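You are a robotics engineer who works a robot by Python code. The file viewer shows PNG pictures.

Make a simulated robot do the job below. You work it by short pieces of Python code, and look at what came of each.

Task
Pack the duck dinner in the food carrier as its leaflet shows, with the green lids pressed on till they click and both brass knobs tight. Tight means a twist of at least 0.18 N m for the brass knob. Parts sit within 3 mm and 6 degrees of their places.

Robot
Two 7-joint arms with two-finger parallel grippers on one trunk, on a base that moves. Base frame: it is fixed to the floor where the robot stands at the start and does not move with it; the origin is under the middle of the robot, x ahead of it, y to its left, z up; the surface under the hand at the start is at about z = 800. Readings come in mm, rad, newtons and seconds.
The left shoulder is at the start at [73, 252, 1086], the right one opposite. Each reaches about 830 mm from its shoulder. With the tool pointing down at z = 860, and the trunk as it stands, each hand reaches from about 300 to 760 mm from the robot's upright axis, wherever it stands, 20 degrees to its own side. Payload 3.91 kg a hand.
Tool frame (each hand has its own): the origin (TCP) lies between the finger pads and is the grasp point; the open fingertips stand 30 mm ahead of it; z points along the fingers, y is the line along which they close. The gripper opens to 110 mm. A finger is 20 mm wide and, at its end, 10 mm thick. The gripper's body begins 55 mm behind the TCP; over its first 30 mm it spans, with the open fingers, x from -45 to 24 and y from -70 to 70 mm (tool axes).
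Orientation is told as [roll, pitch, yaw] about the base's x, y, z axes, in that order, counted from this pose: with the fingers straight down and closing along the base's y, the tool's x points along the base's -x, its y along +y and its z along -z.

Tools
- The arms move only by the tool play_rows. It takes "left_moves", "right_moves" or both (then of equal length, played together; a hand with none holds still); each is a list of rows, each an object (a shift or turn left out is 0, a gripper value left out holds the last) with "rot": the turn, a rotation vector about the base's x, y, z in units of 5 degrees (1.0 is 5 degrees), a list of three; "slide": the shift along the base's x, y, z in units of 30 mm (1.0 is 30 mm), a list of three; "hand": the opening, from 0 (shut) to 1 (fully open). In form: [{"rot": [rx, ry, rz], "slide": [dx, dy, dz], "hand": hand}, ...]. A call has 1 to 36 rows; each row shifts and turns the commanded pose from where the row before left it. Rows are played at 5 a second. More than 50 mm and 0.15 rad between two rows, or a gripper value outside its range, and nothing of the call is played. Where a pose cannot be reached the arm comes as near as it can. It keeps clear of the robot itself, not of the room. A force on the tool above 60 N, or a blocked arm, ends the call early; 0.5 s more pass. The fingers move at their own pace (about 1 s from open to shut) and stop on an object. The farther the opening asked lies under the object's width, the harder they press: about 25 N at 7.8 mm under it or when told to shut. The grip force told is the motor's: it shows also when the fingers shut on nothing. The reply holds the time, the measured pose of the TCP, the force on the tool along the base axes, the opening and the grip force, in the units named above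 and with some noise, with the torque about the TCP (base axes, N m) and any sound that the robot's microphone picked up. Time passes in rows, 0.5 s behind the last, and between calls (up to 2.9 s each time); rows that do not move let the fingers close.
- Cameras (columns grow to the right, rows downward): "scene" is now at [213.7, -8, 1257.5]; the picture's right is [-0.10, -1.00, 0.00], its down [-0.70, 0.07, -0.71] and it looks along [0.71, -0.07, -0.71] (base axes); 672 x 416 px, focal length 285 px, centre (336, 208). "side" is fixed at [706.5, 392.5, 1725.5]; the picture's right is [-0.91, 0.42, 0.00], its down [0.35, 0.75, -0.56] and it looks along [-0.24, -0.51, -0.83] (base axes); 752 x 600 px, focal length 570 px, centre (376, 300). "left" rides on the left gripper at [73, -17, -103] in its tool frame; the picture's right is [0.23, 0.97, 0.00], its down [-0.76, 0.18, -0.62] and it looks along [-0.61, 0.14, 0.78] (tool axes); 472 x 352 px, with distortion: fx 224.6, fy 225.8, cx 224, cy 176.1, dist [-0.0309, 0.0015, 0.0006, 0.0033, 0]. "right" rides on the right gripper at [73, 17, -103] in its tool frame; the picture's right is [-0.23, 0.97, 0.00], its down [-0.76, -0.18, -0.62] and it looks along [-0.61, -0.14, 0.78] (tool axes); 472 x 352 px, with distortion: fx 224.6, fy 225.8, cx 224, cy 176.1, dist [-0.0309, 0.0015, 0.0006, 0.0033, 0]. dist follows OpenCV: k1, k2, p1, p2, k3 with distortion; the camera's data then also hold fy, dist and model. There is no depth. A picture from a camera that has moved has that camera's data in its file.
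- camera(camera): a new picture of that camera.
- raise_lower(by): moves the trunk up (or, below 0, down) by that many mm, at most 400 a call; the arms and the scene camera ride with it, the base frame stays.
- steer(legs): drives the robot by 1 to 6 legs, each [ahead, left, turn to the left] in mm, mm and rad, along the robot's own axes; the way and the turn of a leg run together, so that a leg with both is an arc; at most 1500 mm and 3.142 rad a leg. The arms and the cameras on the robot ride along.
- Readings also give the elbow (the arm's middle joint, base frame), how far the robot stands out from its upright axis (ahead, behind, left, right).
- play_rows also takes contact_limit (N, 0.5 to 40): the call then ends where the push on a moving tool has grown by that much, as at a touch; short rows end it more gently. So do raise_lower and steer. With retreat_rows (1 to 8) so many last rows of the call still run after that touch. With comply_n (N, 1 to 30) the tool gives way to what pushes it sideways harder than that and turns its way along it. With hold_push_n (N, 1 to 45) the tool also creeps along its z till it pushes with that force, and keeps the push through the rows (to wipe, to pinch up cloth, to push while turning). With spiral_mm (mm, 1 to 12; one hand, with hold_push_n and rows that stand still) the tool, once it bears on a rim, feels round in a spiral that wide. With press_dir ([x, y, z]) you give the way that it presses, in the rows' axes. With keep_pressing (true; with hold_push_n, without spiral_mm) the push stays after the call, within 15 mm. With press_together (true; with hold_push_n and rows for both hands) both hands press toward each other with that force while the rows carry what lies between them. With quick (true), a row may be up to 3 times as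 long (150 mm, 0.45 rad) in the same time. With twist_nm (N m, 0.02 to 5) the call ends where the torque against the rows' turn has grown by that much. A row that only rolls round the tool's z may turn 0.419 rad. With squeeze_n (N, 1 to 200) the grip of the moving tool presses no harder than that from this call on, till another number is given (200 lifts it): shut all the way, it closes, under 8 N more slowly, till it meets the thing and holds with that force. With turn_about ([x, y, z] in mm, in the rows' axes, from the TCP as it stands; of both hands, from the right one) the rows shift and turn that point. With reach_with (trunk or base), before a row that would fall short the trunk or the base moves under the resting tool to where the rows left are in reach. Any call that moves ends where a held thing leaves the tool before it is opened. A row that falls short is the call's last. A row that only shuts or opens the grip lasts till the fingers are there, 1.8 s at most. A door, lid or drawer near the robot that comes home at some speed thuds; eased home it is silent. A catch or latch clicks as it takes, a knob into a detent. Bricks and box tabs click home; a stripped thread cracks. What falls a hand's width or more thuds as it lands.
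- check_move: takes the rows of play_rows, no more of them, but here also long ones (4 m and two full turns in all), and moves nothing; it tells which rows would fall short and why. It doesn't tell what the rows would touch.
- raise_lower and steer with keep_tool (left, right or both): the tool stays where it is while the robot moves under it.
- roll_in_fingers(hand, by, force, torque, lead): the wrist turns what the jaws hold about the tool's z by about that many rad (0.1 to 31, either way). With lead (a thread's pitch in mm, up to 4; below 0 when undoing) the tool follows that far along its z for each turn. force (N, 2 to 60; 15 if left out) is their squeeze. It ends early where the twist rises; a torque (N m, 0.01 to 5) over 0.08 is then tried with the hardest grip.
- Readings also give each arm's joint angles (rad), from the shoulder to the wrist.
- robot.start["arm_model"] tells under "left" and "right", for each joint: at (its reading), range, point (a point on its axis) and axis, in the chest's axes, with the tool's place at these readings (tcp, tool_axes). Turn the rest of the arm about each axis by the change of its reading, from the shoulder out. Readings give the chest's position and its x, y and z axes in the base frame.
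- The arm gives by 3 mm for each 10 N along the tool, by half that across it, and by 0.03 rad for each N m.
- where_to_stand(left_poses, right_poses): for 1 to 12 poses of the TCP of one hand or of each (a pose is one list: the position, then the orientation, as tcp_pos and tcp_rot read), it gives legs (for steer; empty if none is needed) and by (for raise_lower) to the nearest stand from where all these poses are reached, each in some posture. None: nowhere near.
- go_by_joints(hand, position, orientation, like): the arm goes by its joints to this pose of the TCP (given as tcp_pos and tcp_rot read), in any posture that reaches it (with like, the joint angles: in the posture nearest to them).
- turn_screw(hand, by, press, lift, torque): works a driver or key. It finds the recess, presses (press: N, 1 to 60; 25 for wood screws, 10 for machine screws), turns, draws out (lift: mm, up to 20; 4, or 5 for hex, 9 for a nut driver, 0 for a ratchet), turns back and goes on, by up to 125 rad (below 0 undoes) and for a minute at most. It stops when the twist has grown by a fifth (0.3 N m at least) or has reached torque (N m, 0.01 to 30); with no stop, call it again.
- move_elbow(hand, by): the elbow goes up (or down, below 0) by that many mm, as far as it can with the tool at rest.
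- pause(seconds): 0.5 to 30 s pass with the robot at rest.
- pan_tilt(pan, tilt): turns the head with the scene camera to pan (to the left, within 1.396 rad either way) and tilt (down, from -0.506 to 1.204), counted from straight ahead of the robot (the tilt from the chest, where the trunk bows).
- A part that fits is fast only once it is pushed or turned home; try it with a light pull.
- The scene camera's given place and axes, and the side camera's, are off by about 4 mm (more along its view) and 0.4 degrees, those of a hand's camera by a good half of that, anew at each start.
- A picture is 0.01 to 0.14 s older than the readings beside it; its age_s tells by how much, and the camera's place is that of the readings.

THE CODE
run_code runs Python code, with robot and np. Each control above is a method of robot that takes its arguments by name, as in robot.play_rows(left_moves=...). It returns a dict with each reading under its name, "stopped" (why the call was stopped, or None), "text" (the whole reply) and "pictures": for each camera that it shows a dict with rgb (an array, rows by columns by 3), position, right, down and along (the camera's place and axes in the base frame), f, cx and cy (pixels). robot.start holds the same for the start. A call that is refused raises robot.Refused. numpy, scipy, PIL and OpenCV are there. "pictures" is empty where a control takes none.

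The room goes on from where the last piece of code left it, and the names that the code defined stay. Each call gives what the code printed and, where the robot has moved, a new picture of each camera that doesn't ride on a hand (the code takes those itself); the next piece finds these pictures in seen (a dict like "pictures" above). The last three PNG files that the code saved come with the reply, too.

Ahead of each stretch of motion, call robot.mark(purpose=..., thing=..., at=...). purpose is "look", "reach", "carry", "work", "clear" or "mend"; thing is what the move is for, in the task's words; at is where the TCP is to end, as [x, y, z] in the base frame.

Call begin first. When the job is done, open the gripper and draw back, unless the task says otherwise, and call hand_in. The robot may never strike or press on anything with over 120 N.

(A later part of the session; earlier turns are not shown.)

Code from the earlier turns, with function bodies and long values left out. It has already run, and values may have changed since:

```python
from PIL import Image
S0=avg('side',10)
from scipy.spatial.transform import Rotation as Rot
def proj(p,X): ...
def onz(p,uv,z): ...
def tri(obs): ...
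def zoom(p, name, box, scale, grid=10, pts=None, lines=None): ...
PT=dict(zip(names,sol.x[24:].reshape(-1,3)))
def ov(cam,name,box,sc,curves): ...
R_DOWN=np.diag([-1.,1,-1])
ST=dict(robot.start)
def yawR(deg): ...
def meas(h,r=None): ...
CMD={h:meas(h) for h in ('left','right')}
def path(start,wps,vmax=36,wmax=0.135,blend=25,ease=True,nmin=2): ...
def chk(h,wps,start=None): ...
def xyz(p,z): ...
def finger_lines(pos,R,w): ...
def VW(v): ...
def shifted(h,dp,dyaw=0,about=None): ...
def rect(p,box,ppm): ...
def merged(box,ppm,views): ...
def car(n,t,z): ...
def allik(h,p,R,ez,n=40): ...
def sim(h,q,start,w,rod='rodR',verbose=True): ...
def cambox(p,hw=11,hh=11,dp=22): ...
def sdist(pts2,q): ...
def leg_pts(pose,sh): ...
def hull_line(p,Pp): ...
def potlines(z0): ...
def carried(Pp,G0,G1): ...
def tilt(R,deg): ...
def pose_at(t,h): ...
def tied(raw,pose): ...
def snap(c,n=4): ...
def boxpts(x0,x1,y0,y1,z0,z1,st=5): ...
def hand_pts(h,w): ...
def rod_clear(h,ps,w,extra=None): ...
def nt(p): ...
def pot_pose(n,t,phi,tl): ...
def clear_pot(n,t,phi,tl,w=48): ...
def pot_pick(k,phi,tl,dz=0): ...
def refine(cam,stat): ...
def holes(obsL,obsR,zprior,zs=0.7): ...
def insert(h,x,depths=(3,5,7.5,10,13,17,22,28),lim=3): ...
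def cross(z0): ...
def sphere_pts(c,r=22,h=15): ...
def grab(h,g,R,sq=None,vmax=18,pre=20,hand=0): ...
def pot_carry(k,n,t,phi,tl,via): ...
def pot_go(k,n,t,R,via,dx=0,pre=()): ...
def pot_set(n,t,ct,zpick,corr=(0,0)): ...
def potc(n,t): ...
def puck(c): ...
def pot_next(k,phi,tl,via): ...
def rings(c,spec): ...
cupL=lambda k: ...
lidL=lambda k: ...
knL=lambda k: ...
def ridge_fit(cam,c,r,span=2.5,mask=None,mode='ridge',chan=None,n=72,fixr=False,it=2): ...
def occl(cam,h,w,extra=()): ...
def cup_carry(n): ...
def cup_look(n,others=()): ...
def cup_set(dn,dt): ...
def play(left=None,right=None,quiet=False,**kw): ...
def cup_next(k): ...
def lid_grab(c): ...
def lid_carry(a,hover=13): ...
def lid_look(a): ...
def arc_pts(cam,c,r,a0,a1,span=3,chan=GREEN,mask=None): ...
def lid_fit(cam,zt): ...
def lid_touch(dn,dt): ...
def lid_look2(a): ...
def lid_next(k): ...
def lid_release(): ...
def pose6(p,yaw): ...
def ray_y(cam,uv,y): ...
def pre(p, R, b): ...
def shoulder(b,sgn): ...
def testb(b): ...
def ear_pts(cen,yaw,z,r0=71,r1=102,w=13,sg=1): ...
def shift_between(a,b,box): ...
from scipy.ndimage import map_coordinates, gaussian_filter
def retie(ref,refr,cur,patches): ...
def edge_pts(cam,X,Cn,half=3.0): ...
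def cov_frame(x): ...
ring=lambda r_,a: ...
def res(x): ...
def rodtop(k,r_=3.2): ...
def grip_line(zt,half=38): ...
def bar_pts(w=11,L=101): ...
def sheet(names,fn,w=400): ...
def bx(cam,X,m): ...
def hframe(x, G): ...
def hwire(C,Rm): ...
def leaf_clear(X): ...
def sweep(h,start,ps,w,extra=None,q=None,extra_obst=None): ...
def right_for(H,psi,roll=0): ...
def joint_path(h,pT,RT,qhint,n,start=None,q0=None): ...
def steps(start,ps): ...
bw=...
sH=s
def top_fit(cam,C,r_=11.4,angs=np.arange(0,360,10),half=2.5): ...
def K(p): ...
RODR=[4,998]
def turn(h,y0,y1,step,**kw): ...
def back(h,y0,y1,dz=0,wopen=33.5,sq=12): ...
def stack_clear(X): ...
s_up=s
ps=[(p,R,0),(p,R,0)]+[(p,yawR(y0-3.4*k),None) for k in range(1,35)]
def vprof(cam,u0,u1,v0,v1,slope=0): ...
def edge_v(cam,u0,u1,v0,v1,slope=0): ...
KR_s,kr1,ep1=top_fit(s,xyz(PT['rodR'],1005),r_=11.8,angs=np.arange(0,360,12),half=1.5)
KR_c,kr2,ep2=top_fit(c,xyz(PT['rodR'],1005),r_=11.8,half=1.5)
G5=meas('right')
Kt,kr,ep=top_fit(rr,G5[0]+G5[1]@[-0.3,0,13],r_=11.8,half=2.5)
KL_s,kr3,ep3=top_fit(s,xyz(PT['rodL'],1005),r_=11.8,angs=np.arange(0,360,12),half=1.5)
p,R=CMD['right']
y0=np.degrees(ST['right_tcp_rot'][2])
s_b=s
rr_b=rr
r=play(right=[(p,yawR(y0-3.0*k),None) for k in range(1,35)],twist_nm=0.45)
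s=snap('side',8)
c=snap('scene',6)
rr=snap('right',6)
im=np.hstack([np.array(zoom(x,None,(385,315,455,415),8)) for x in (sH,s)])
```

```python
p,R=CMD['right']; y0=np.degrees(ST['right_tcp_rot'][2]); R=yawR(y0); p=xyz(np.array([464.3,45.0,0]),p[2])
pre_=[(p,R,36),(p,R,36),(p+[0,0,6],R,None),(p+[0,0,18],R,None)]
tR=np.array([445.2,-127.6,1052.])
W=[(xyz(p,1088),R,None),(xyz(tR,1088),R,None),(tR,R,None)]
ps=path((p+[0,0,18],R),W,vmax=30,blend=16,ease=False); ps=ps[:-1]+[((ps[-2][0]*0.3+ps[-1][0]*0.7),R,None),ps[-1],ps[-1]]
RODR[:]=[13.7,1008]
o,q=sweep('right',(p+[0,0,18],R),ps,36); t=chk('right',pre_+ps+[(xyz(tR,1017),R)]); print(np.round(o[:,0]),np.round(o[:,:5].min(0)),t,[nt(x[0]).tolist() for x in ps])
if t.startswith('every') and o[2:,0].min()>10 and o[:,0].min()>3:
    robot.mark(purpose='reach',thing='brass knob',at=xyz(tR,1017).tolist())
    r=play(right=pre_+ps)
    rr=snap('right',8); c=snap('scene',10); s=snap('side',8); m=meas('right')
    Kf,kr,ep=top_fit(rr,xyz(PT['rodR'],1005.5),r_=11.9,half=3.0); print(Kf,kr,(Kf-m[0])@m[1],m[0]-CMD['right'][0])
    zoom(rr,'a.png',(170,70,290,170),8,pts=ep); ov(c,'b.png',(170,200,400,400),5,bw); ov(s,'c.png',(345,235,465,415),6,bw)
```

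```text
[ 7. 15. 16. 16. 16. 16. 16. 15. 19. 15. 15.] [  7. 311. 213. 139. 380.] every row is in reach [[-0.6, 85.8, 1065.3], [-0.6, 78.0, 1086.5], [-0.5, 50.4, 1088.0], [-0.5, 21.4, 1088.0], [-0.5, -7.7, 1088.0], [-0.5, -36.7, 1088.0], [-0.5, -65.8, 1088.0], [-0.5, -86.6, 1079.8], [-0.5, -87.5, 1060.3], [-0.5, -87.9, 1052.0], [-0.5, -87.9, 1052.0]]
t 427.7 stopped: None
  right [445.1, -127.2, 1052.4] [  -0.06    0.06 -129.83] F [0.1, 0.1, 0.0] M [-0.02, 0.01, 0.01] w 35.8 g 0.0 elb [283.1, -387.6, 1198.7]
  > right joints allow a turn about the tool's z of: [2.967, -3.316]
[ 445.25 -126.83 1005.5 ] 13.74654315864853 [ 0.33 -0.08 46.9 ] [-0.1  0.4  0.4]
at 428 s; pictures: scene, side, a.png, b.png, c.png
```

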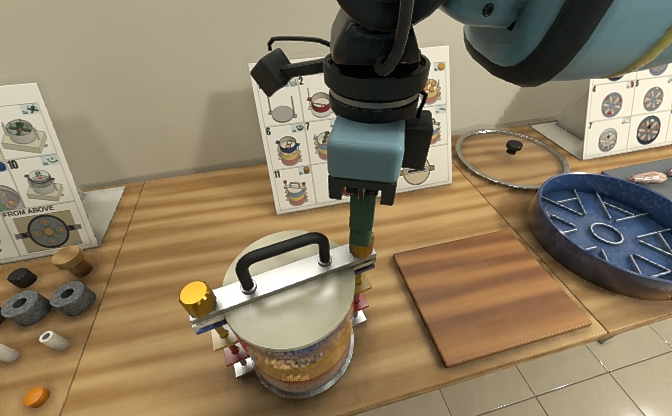

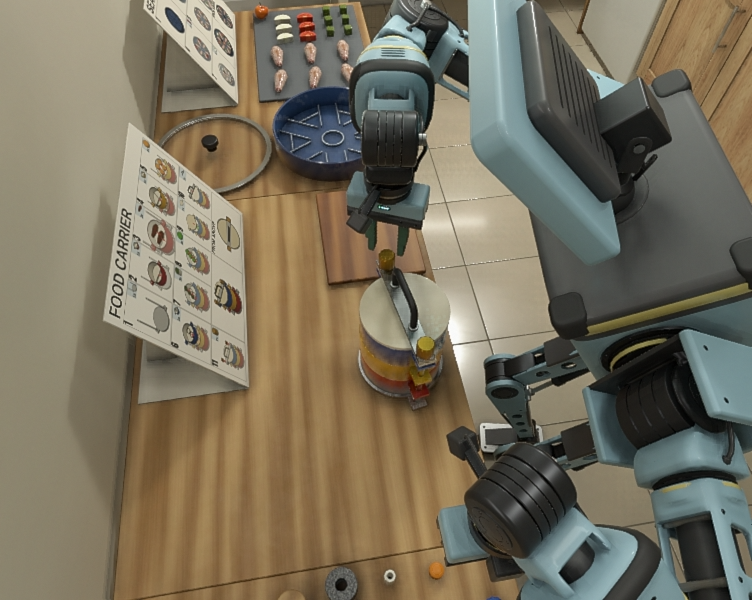

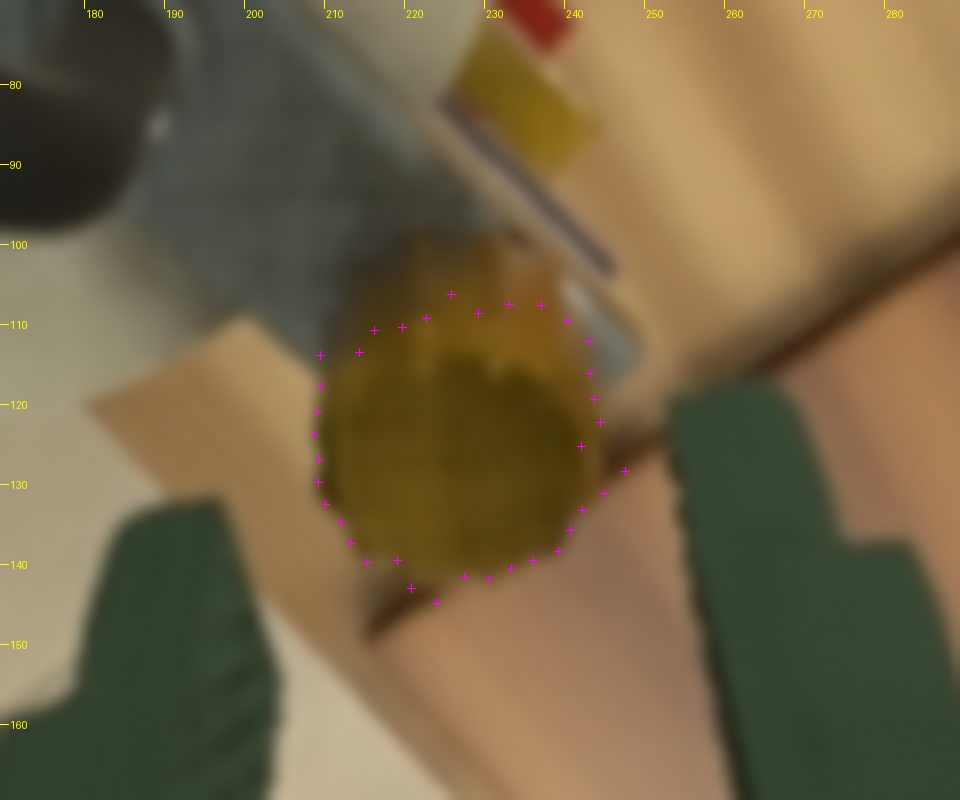

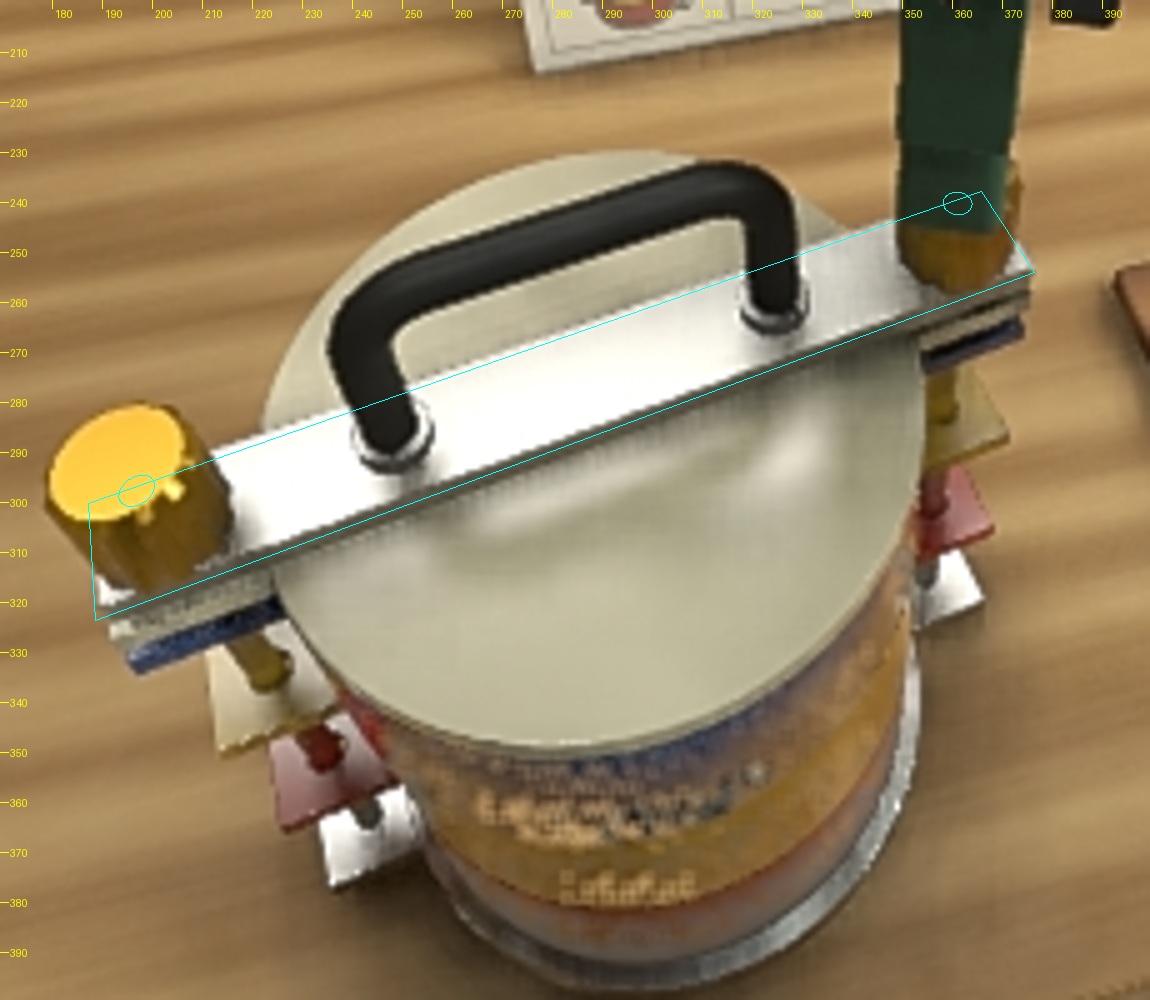

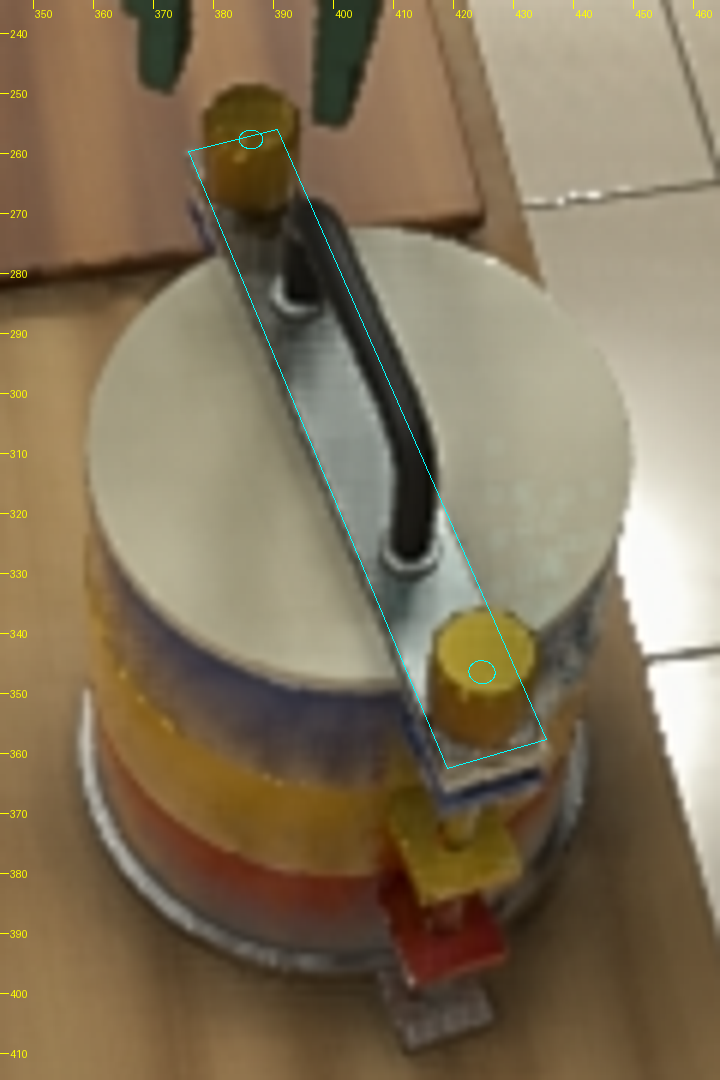

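```python
Kf=onz(rr,[(226.3,127.4)],1006)[0]; print((Kf-m[0])@m[1])
p,R=CMD['right']; g=xyz(p+0.6*(Kf-m[0]),1017); y0=np.degrees(Rot.from_matrix(R@R_DOWN.T).as_euler('xyz')[2]); s_b=s
robot.mark(purpose='reach',thing='brass knob',at=g.tolist())
ps=path(CMD['right'],[(g+[0,0,20],R,None),(g,R,None)],vmax=13,blend=6)+[(g,R,None),(g,R,0),(g,R,0)]
r=play(right=ps,squeeze_n=200)
if not r['stopped'] and r['right_width']>24:
    rr_b=snap('right',4)
    robot.mark(purpose='work',thing='brass knob',at=g.tolist())
    r=play(right=[(g,yawR(y0-3.0*k),None) for k in range(1,35)],twist_nm=0.42)
    print((np.degrees(r['right_tcp_rot'][2])-y0+180)%360-180)
s=snap('side',8); c=snap('scene',6); rr=snap('right',4)
for nm,b_ in (('stand ear',(408,397,430,413)),('yellow',(408,372,432,386)),('bar end',(412,332,438,368))): print(nm,shift_between(s_b,s,b_))
im=np.hstack([np.array(zoom(x,None,(180,90,280,190),7)) for x in (rr_b,rr)]); Image.fromarray(im).save('a.png')
```

```text
[-0.54 -0.8  46.4 ]
t 429.7 stopped: None
  right [444.6, -128.0, 1017.0] [  -0.11   -0.06 -129.72] F [-1.3, 0.1, 3.3] M [0.13, 0.05, 0.04] w 26.4 g 25.2 elb [289.1, -391.7, 1182.6]
  > left_mean force: [0.02, -0.16, 0.09]
  > right_mean force: [-0.22, 0.16, 0.08]
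  > right joints allow a turn about the tool's z of: [2.967, -3.316]
t 434.4 stopped: stopped in row 17 (right hand): the torque grew by the amount asked; the commanded pose is now the measured one
  right [444.7, -128.0, 1016.9] [  -0.23   -0.34 -175.55] F [-0.5, 0.3, 0.4] M [0.24, 0.01, 0.03] w 25.8 g 25.2 elb [279.5, -388.4, 1202.8]
  > right joints allow a turn about the tool's z of: [2.094, -4.014]
  > stopped in row 17 (right hand): the torque grew by the amount asked; the commanded pose is now the measured one
-45.206370035821976
stand ear [-0.02 -0.02]
yellow [-0.04  0.08]
bar end [-0.    0.01]
at 435 s; pictures: scene, side, a.png
```

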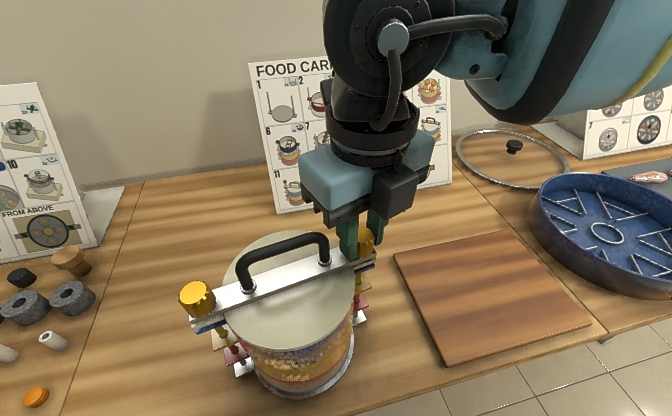

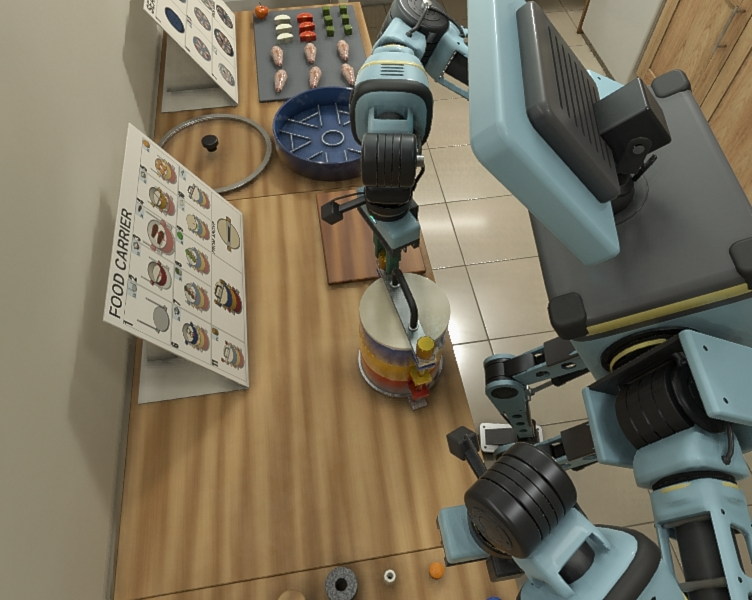

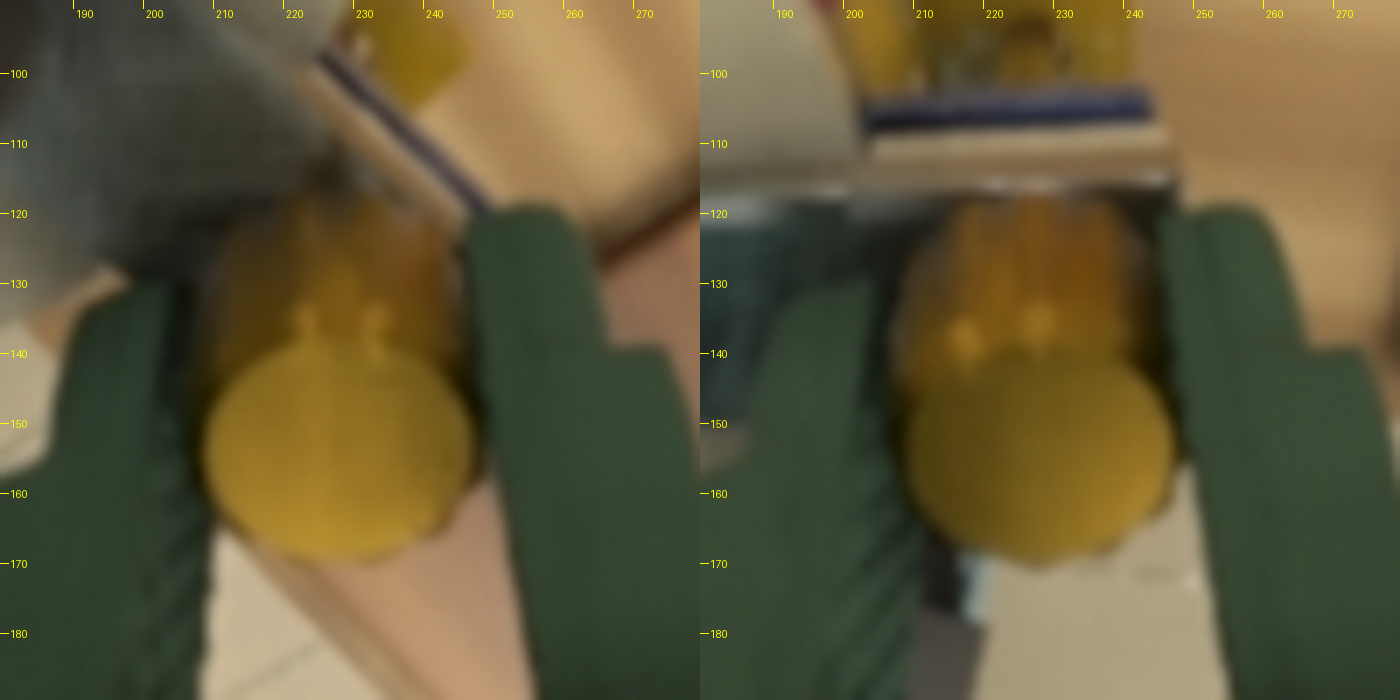

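```python
p,R=CMD['right']; y0=np.degrees(ST['right_tcp_rot'][2]); R=yawR(y0); p=xyz(np.array([444.9,-127.9,0]),p[2])
pre_=[(p,R,35),(p,R,35),(p+[0,0,6],R,None),(p+[0,0,18],R,None)]
end=np.array([470.,-290.,1090.])
W=[(xyz(p,1080),R,None),(end,R,60)]
ps=path((p+[0,0,18],R),W,vmax=30,blend=18,ease=False); ps=ps[:-1]+[((ps[-2][0]*0.3+ps[-1][0]*0.7),R,None),ps[-1],ps[-1]]
o,q=sweep('right',(p+[0,0,18],R),ps,36); t=chk('right',pre_+ps); print(np.round(o[:,0]),np.round(o[:,:5].min(0)),t)
if t.startswith('every') and o[:,0].min()>3:
    robot.mark(purpose='clear',thing='brass knob',at=end.tolist())
    r=play(right=pre_+ps)
c=snap('scene',16); s=snap('side',16)
out={}
for k in ('rodL','rodR'):
    Ks,r1_,e1=top_fit(s,xyz(PT[k],1006),r_=11.8,angs=np.arange(0,360,12),half=1.3); Kc_,r2_,e2=top_fit(c,xyz(PT[k],1006),r_=11.8,half=1.5)
    X,e=tri([(s,proj(s,[Ks])[0]),(c,proj(c,[Kc_])[0])]); out[k]=X; print(k,nt(X),e,round(r1_,1),round(r2_,1))
print('spacing',np.linalg.norm(out['rodL']-out['rodR']))
print('left ear end',[edge_v(x,420,430,363.5,368.5,-0.28) for x in (sH,s)])
zoom(c,'a.png',(160,200,400,410),5); zoom(s,'b.png',(345,235,465,415),6)
im=np.hstack([np.array(Image.fromarray(x['rgb'])) for x in (S0,s)]); Image.fromarray(im).save('c.png')
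```

```text
[  5.  15.  34.  47.  62.  86. 111. 127. 133.] [  5. 265. 212. 151. 340.] every row is in reach
t 437.3 stopped: None
  right [470.8, -290.6, 1090.2] [  -0.11    0.29 -175.5 ] F [-0.2, 0.1, -0.1] M [-0.02, -0.01, -0.01] w 59.8 g 0.1 elb [212.3, -445.0, 1198.8]
  > right joints allow a turn about the tool's z of: [2.618, -3.491]
rodL [  -0.    86.6 1008.3] [[0.1, 0.0], [0.1, -0.1]] 12.2 11.7
rodR [  -0.1  -87.  1007.1] [[-0.1, -0.1], [-0.1, 0.2]] 11.6 11.7
spacing 173.65514576330375
left ear end [366.68, 366.4]
at 437 s; pictures: scene, side, a.png, b.png, c.png
```

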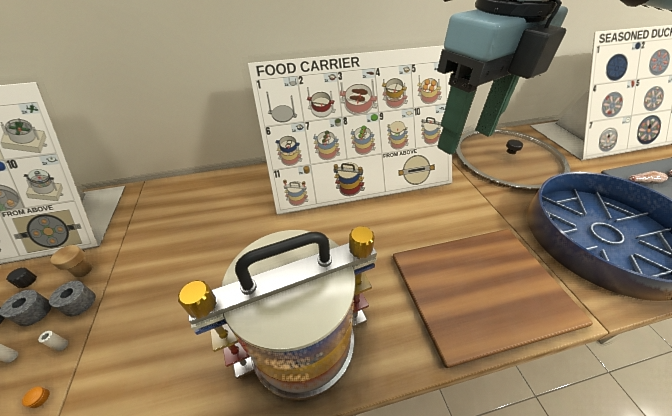

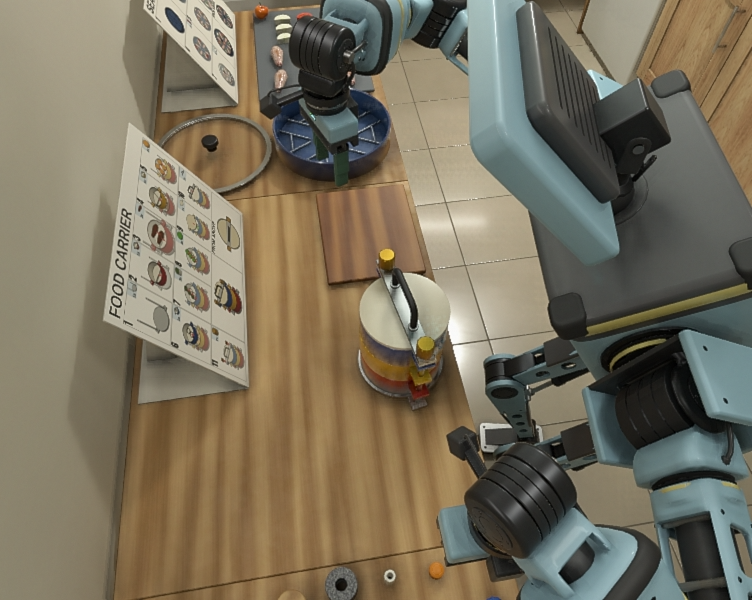

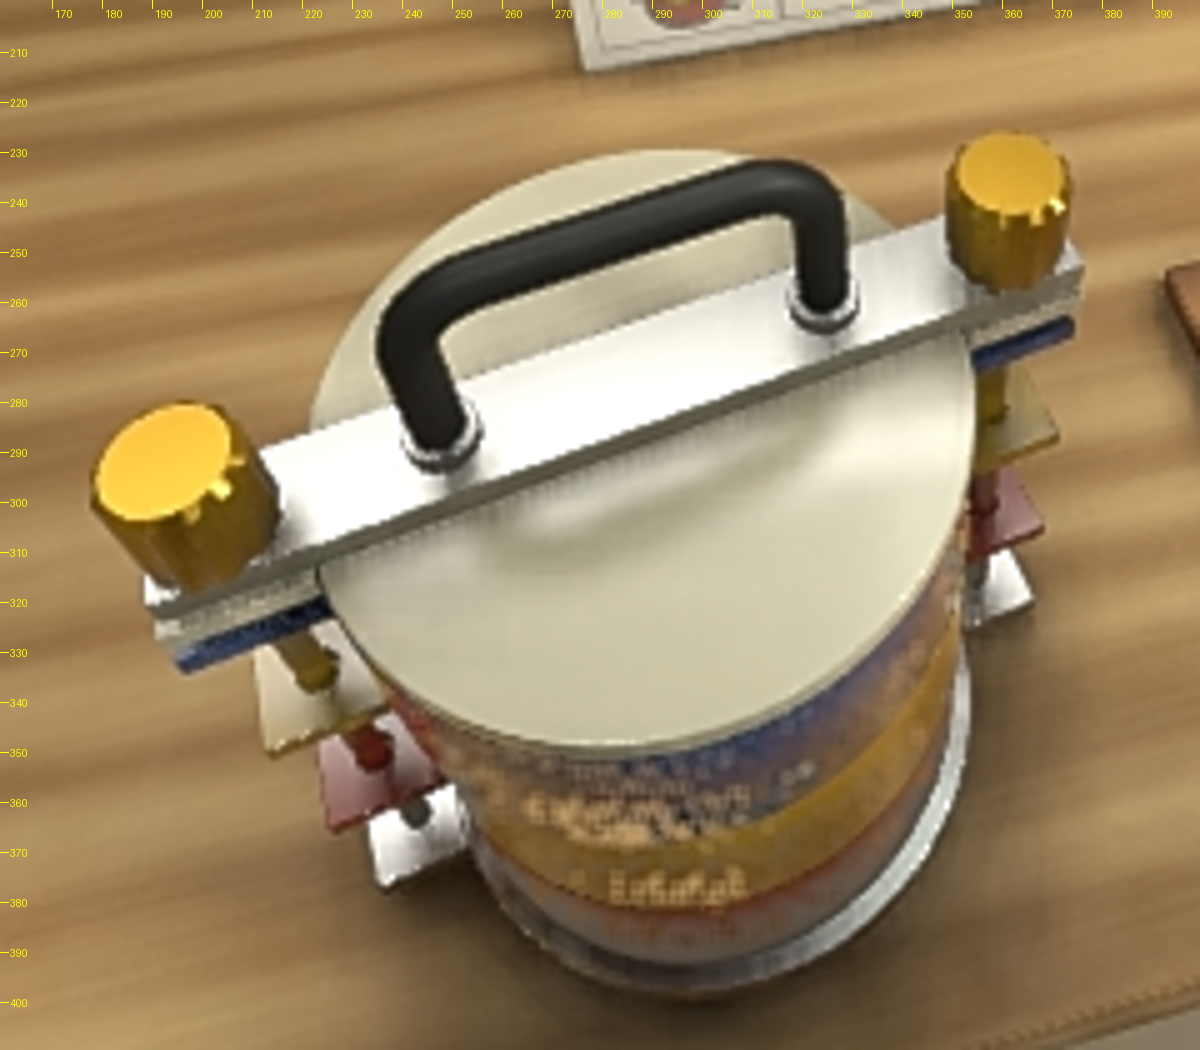

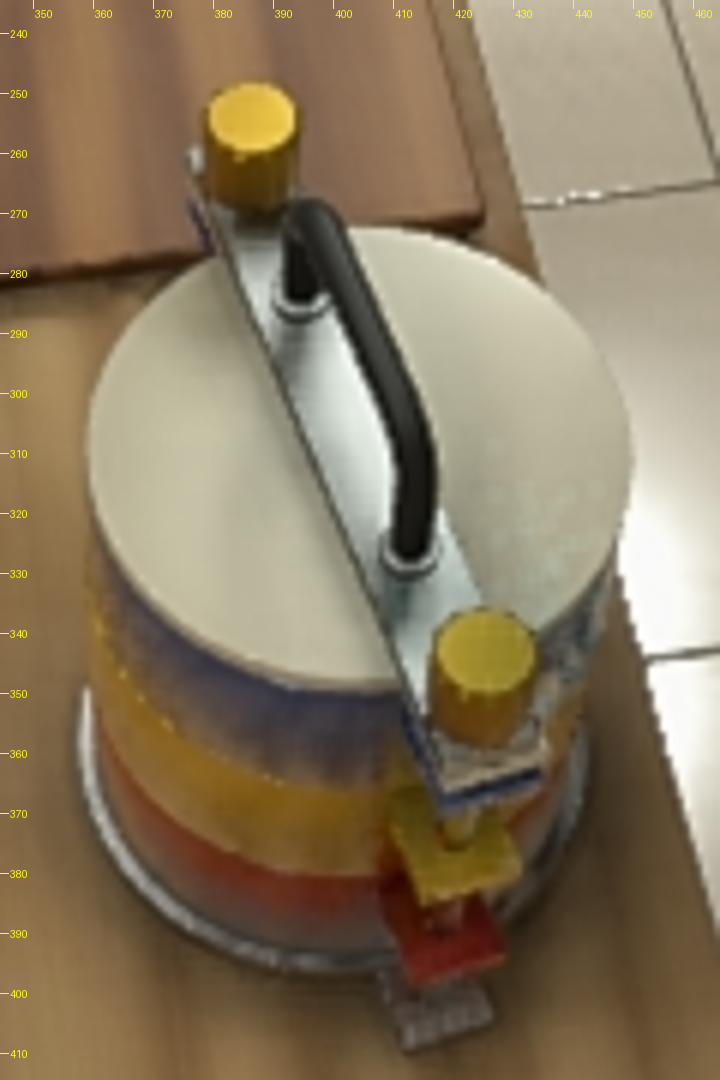

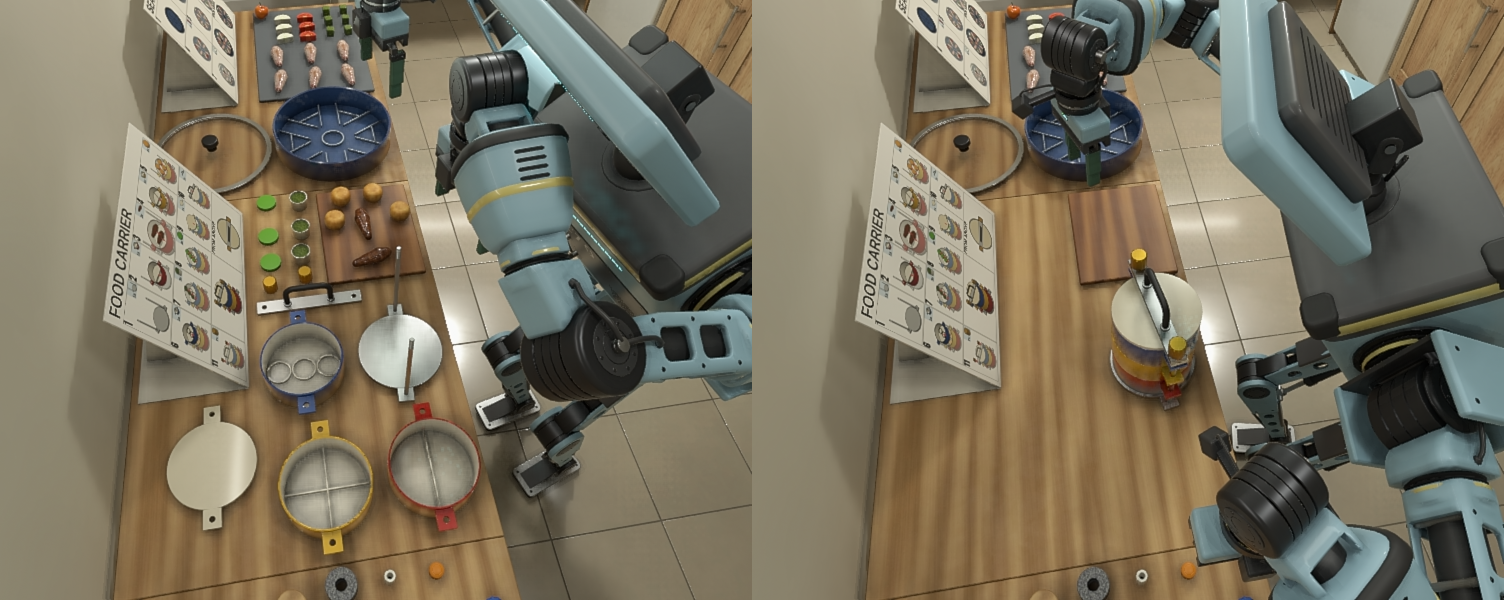

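Request:
hand_in()

```text
Handed in.
```

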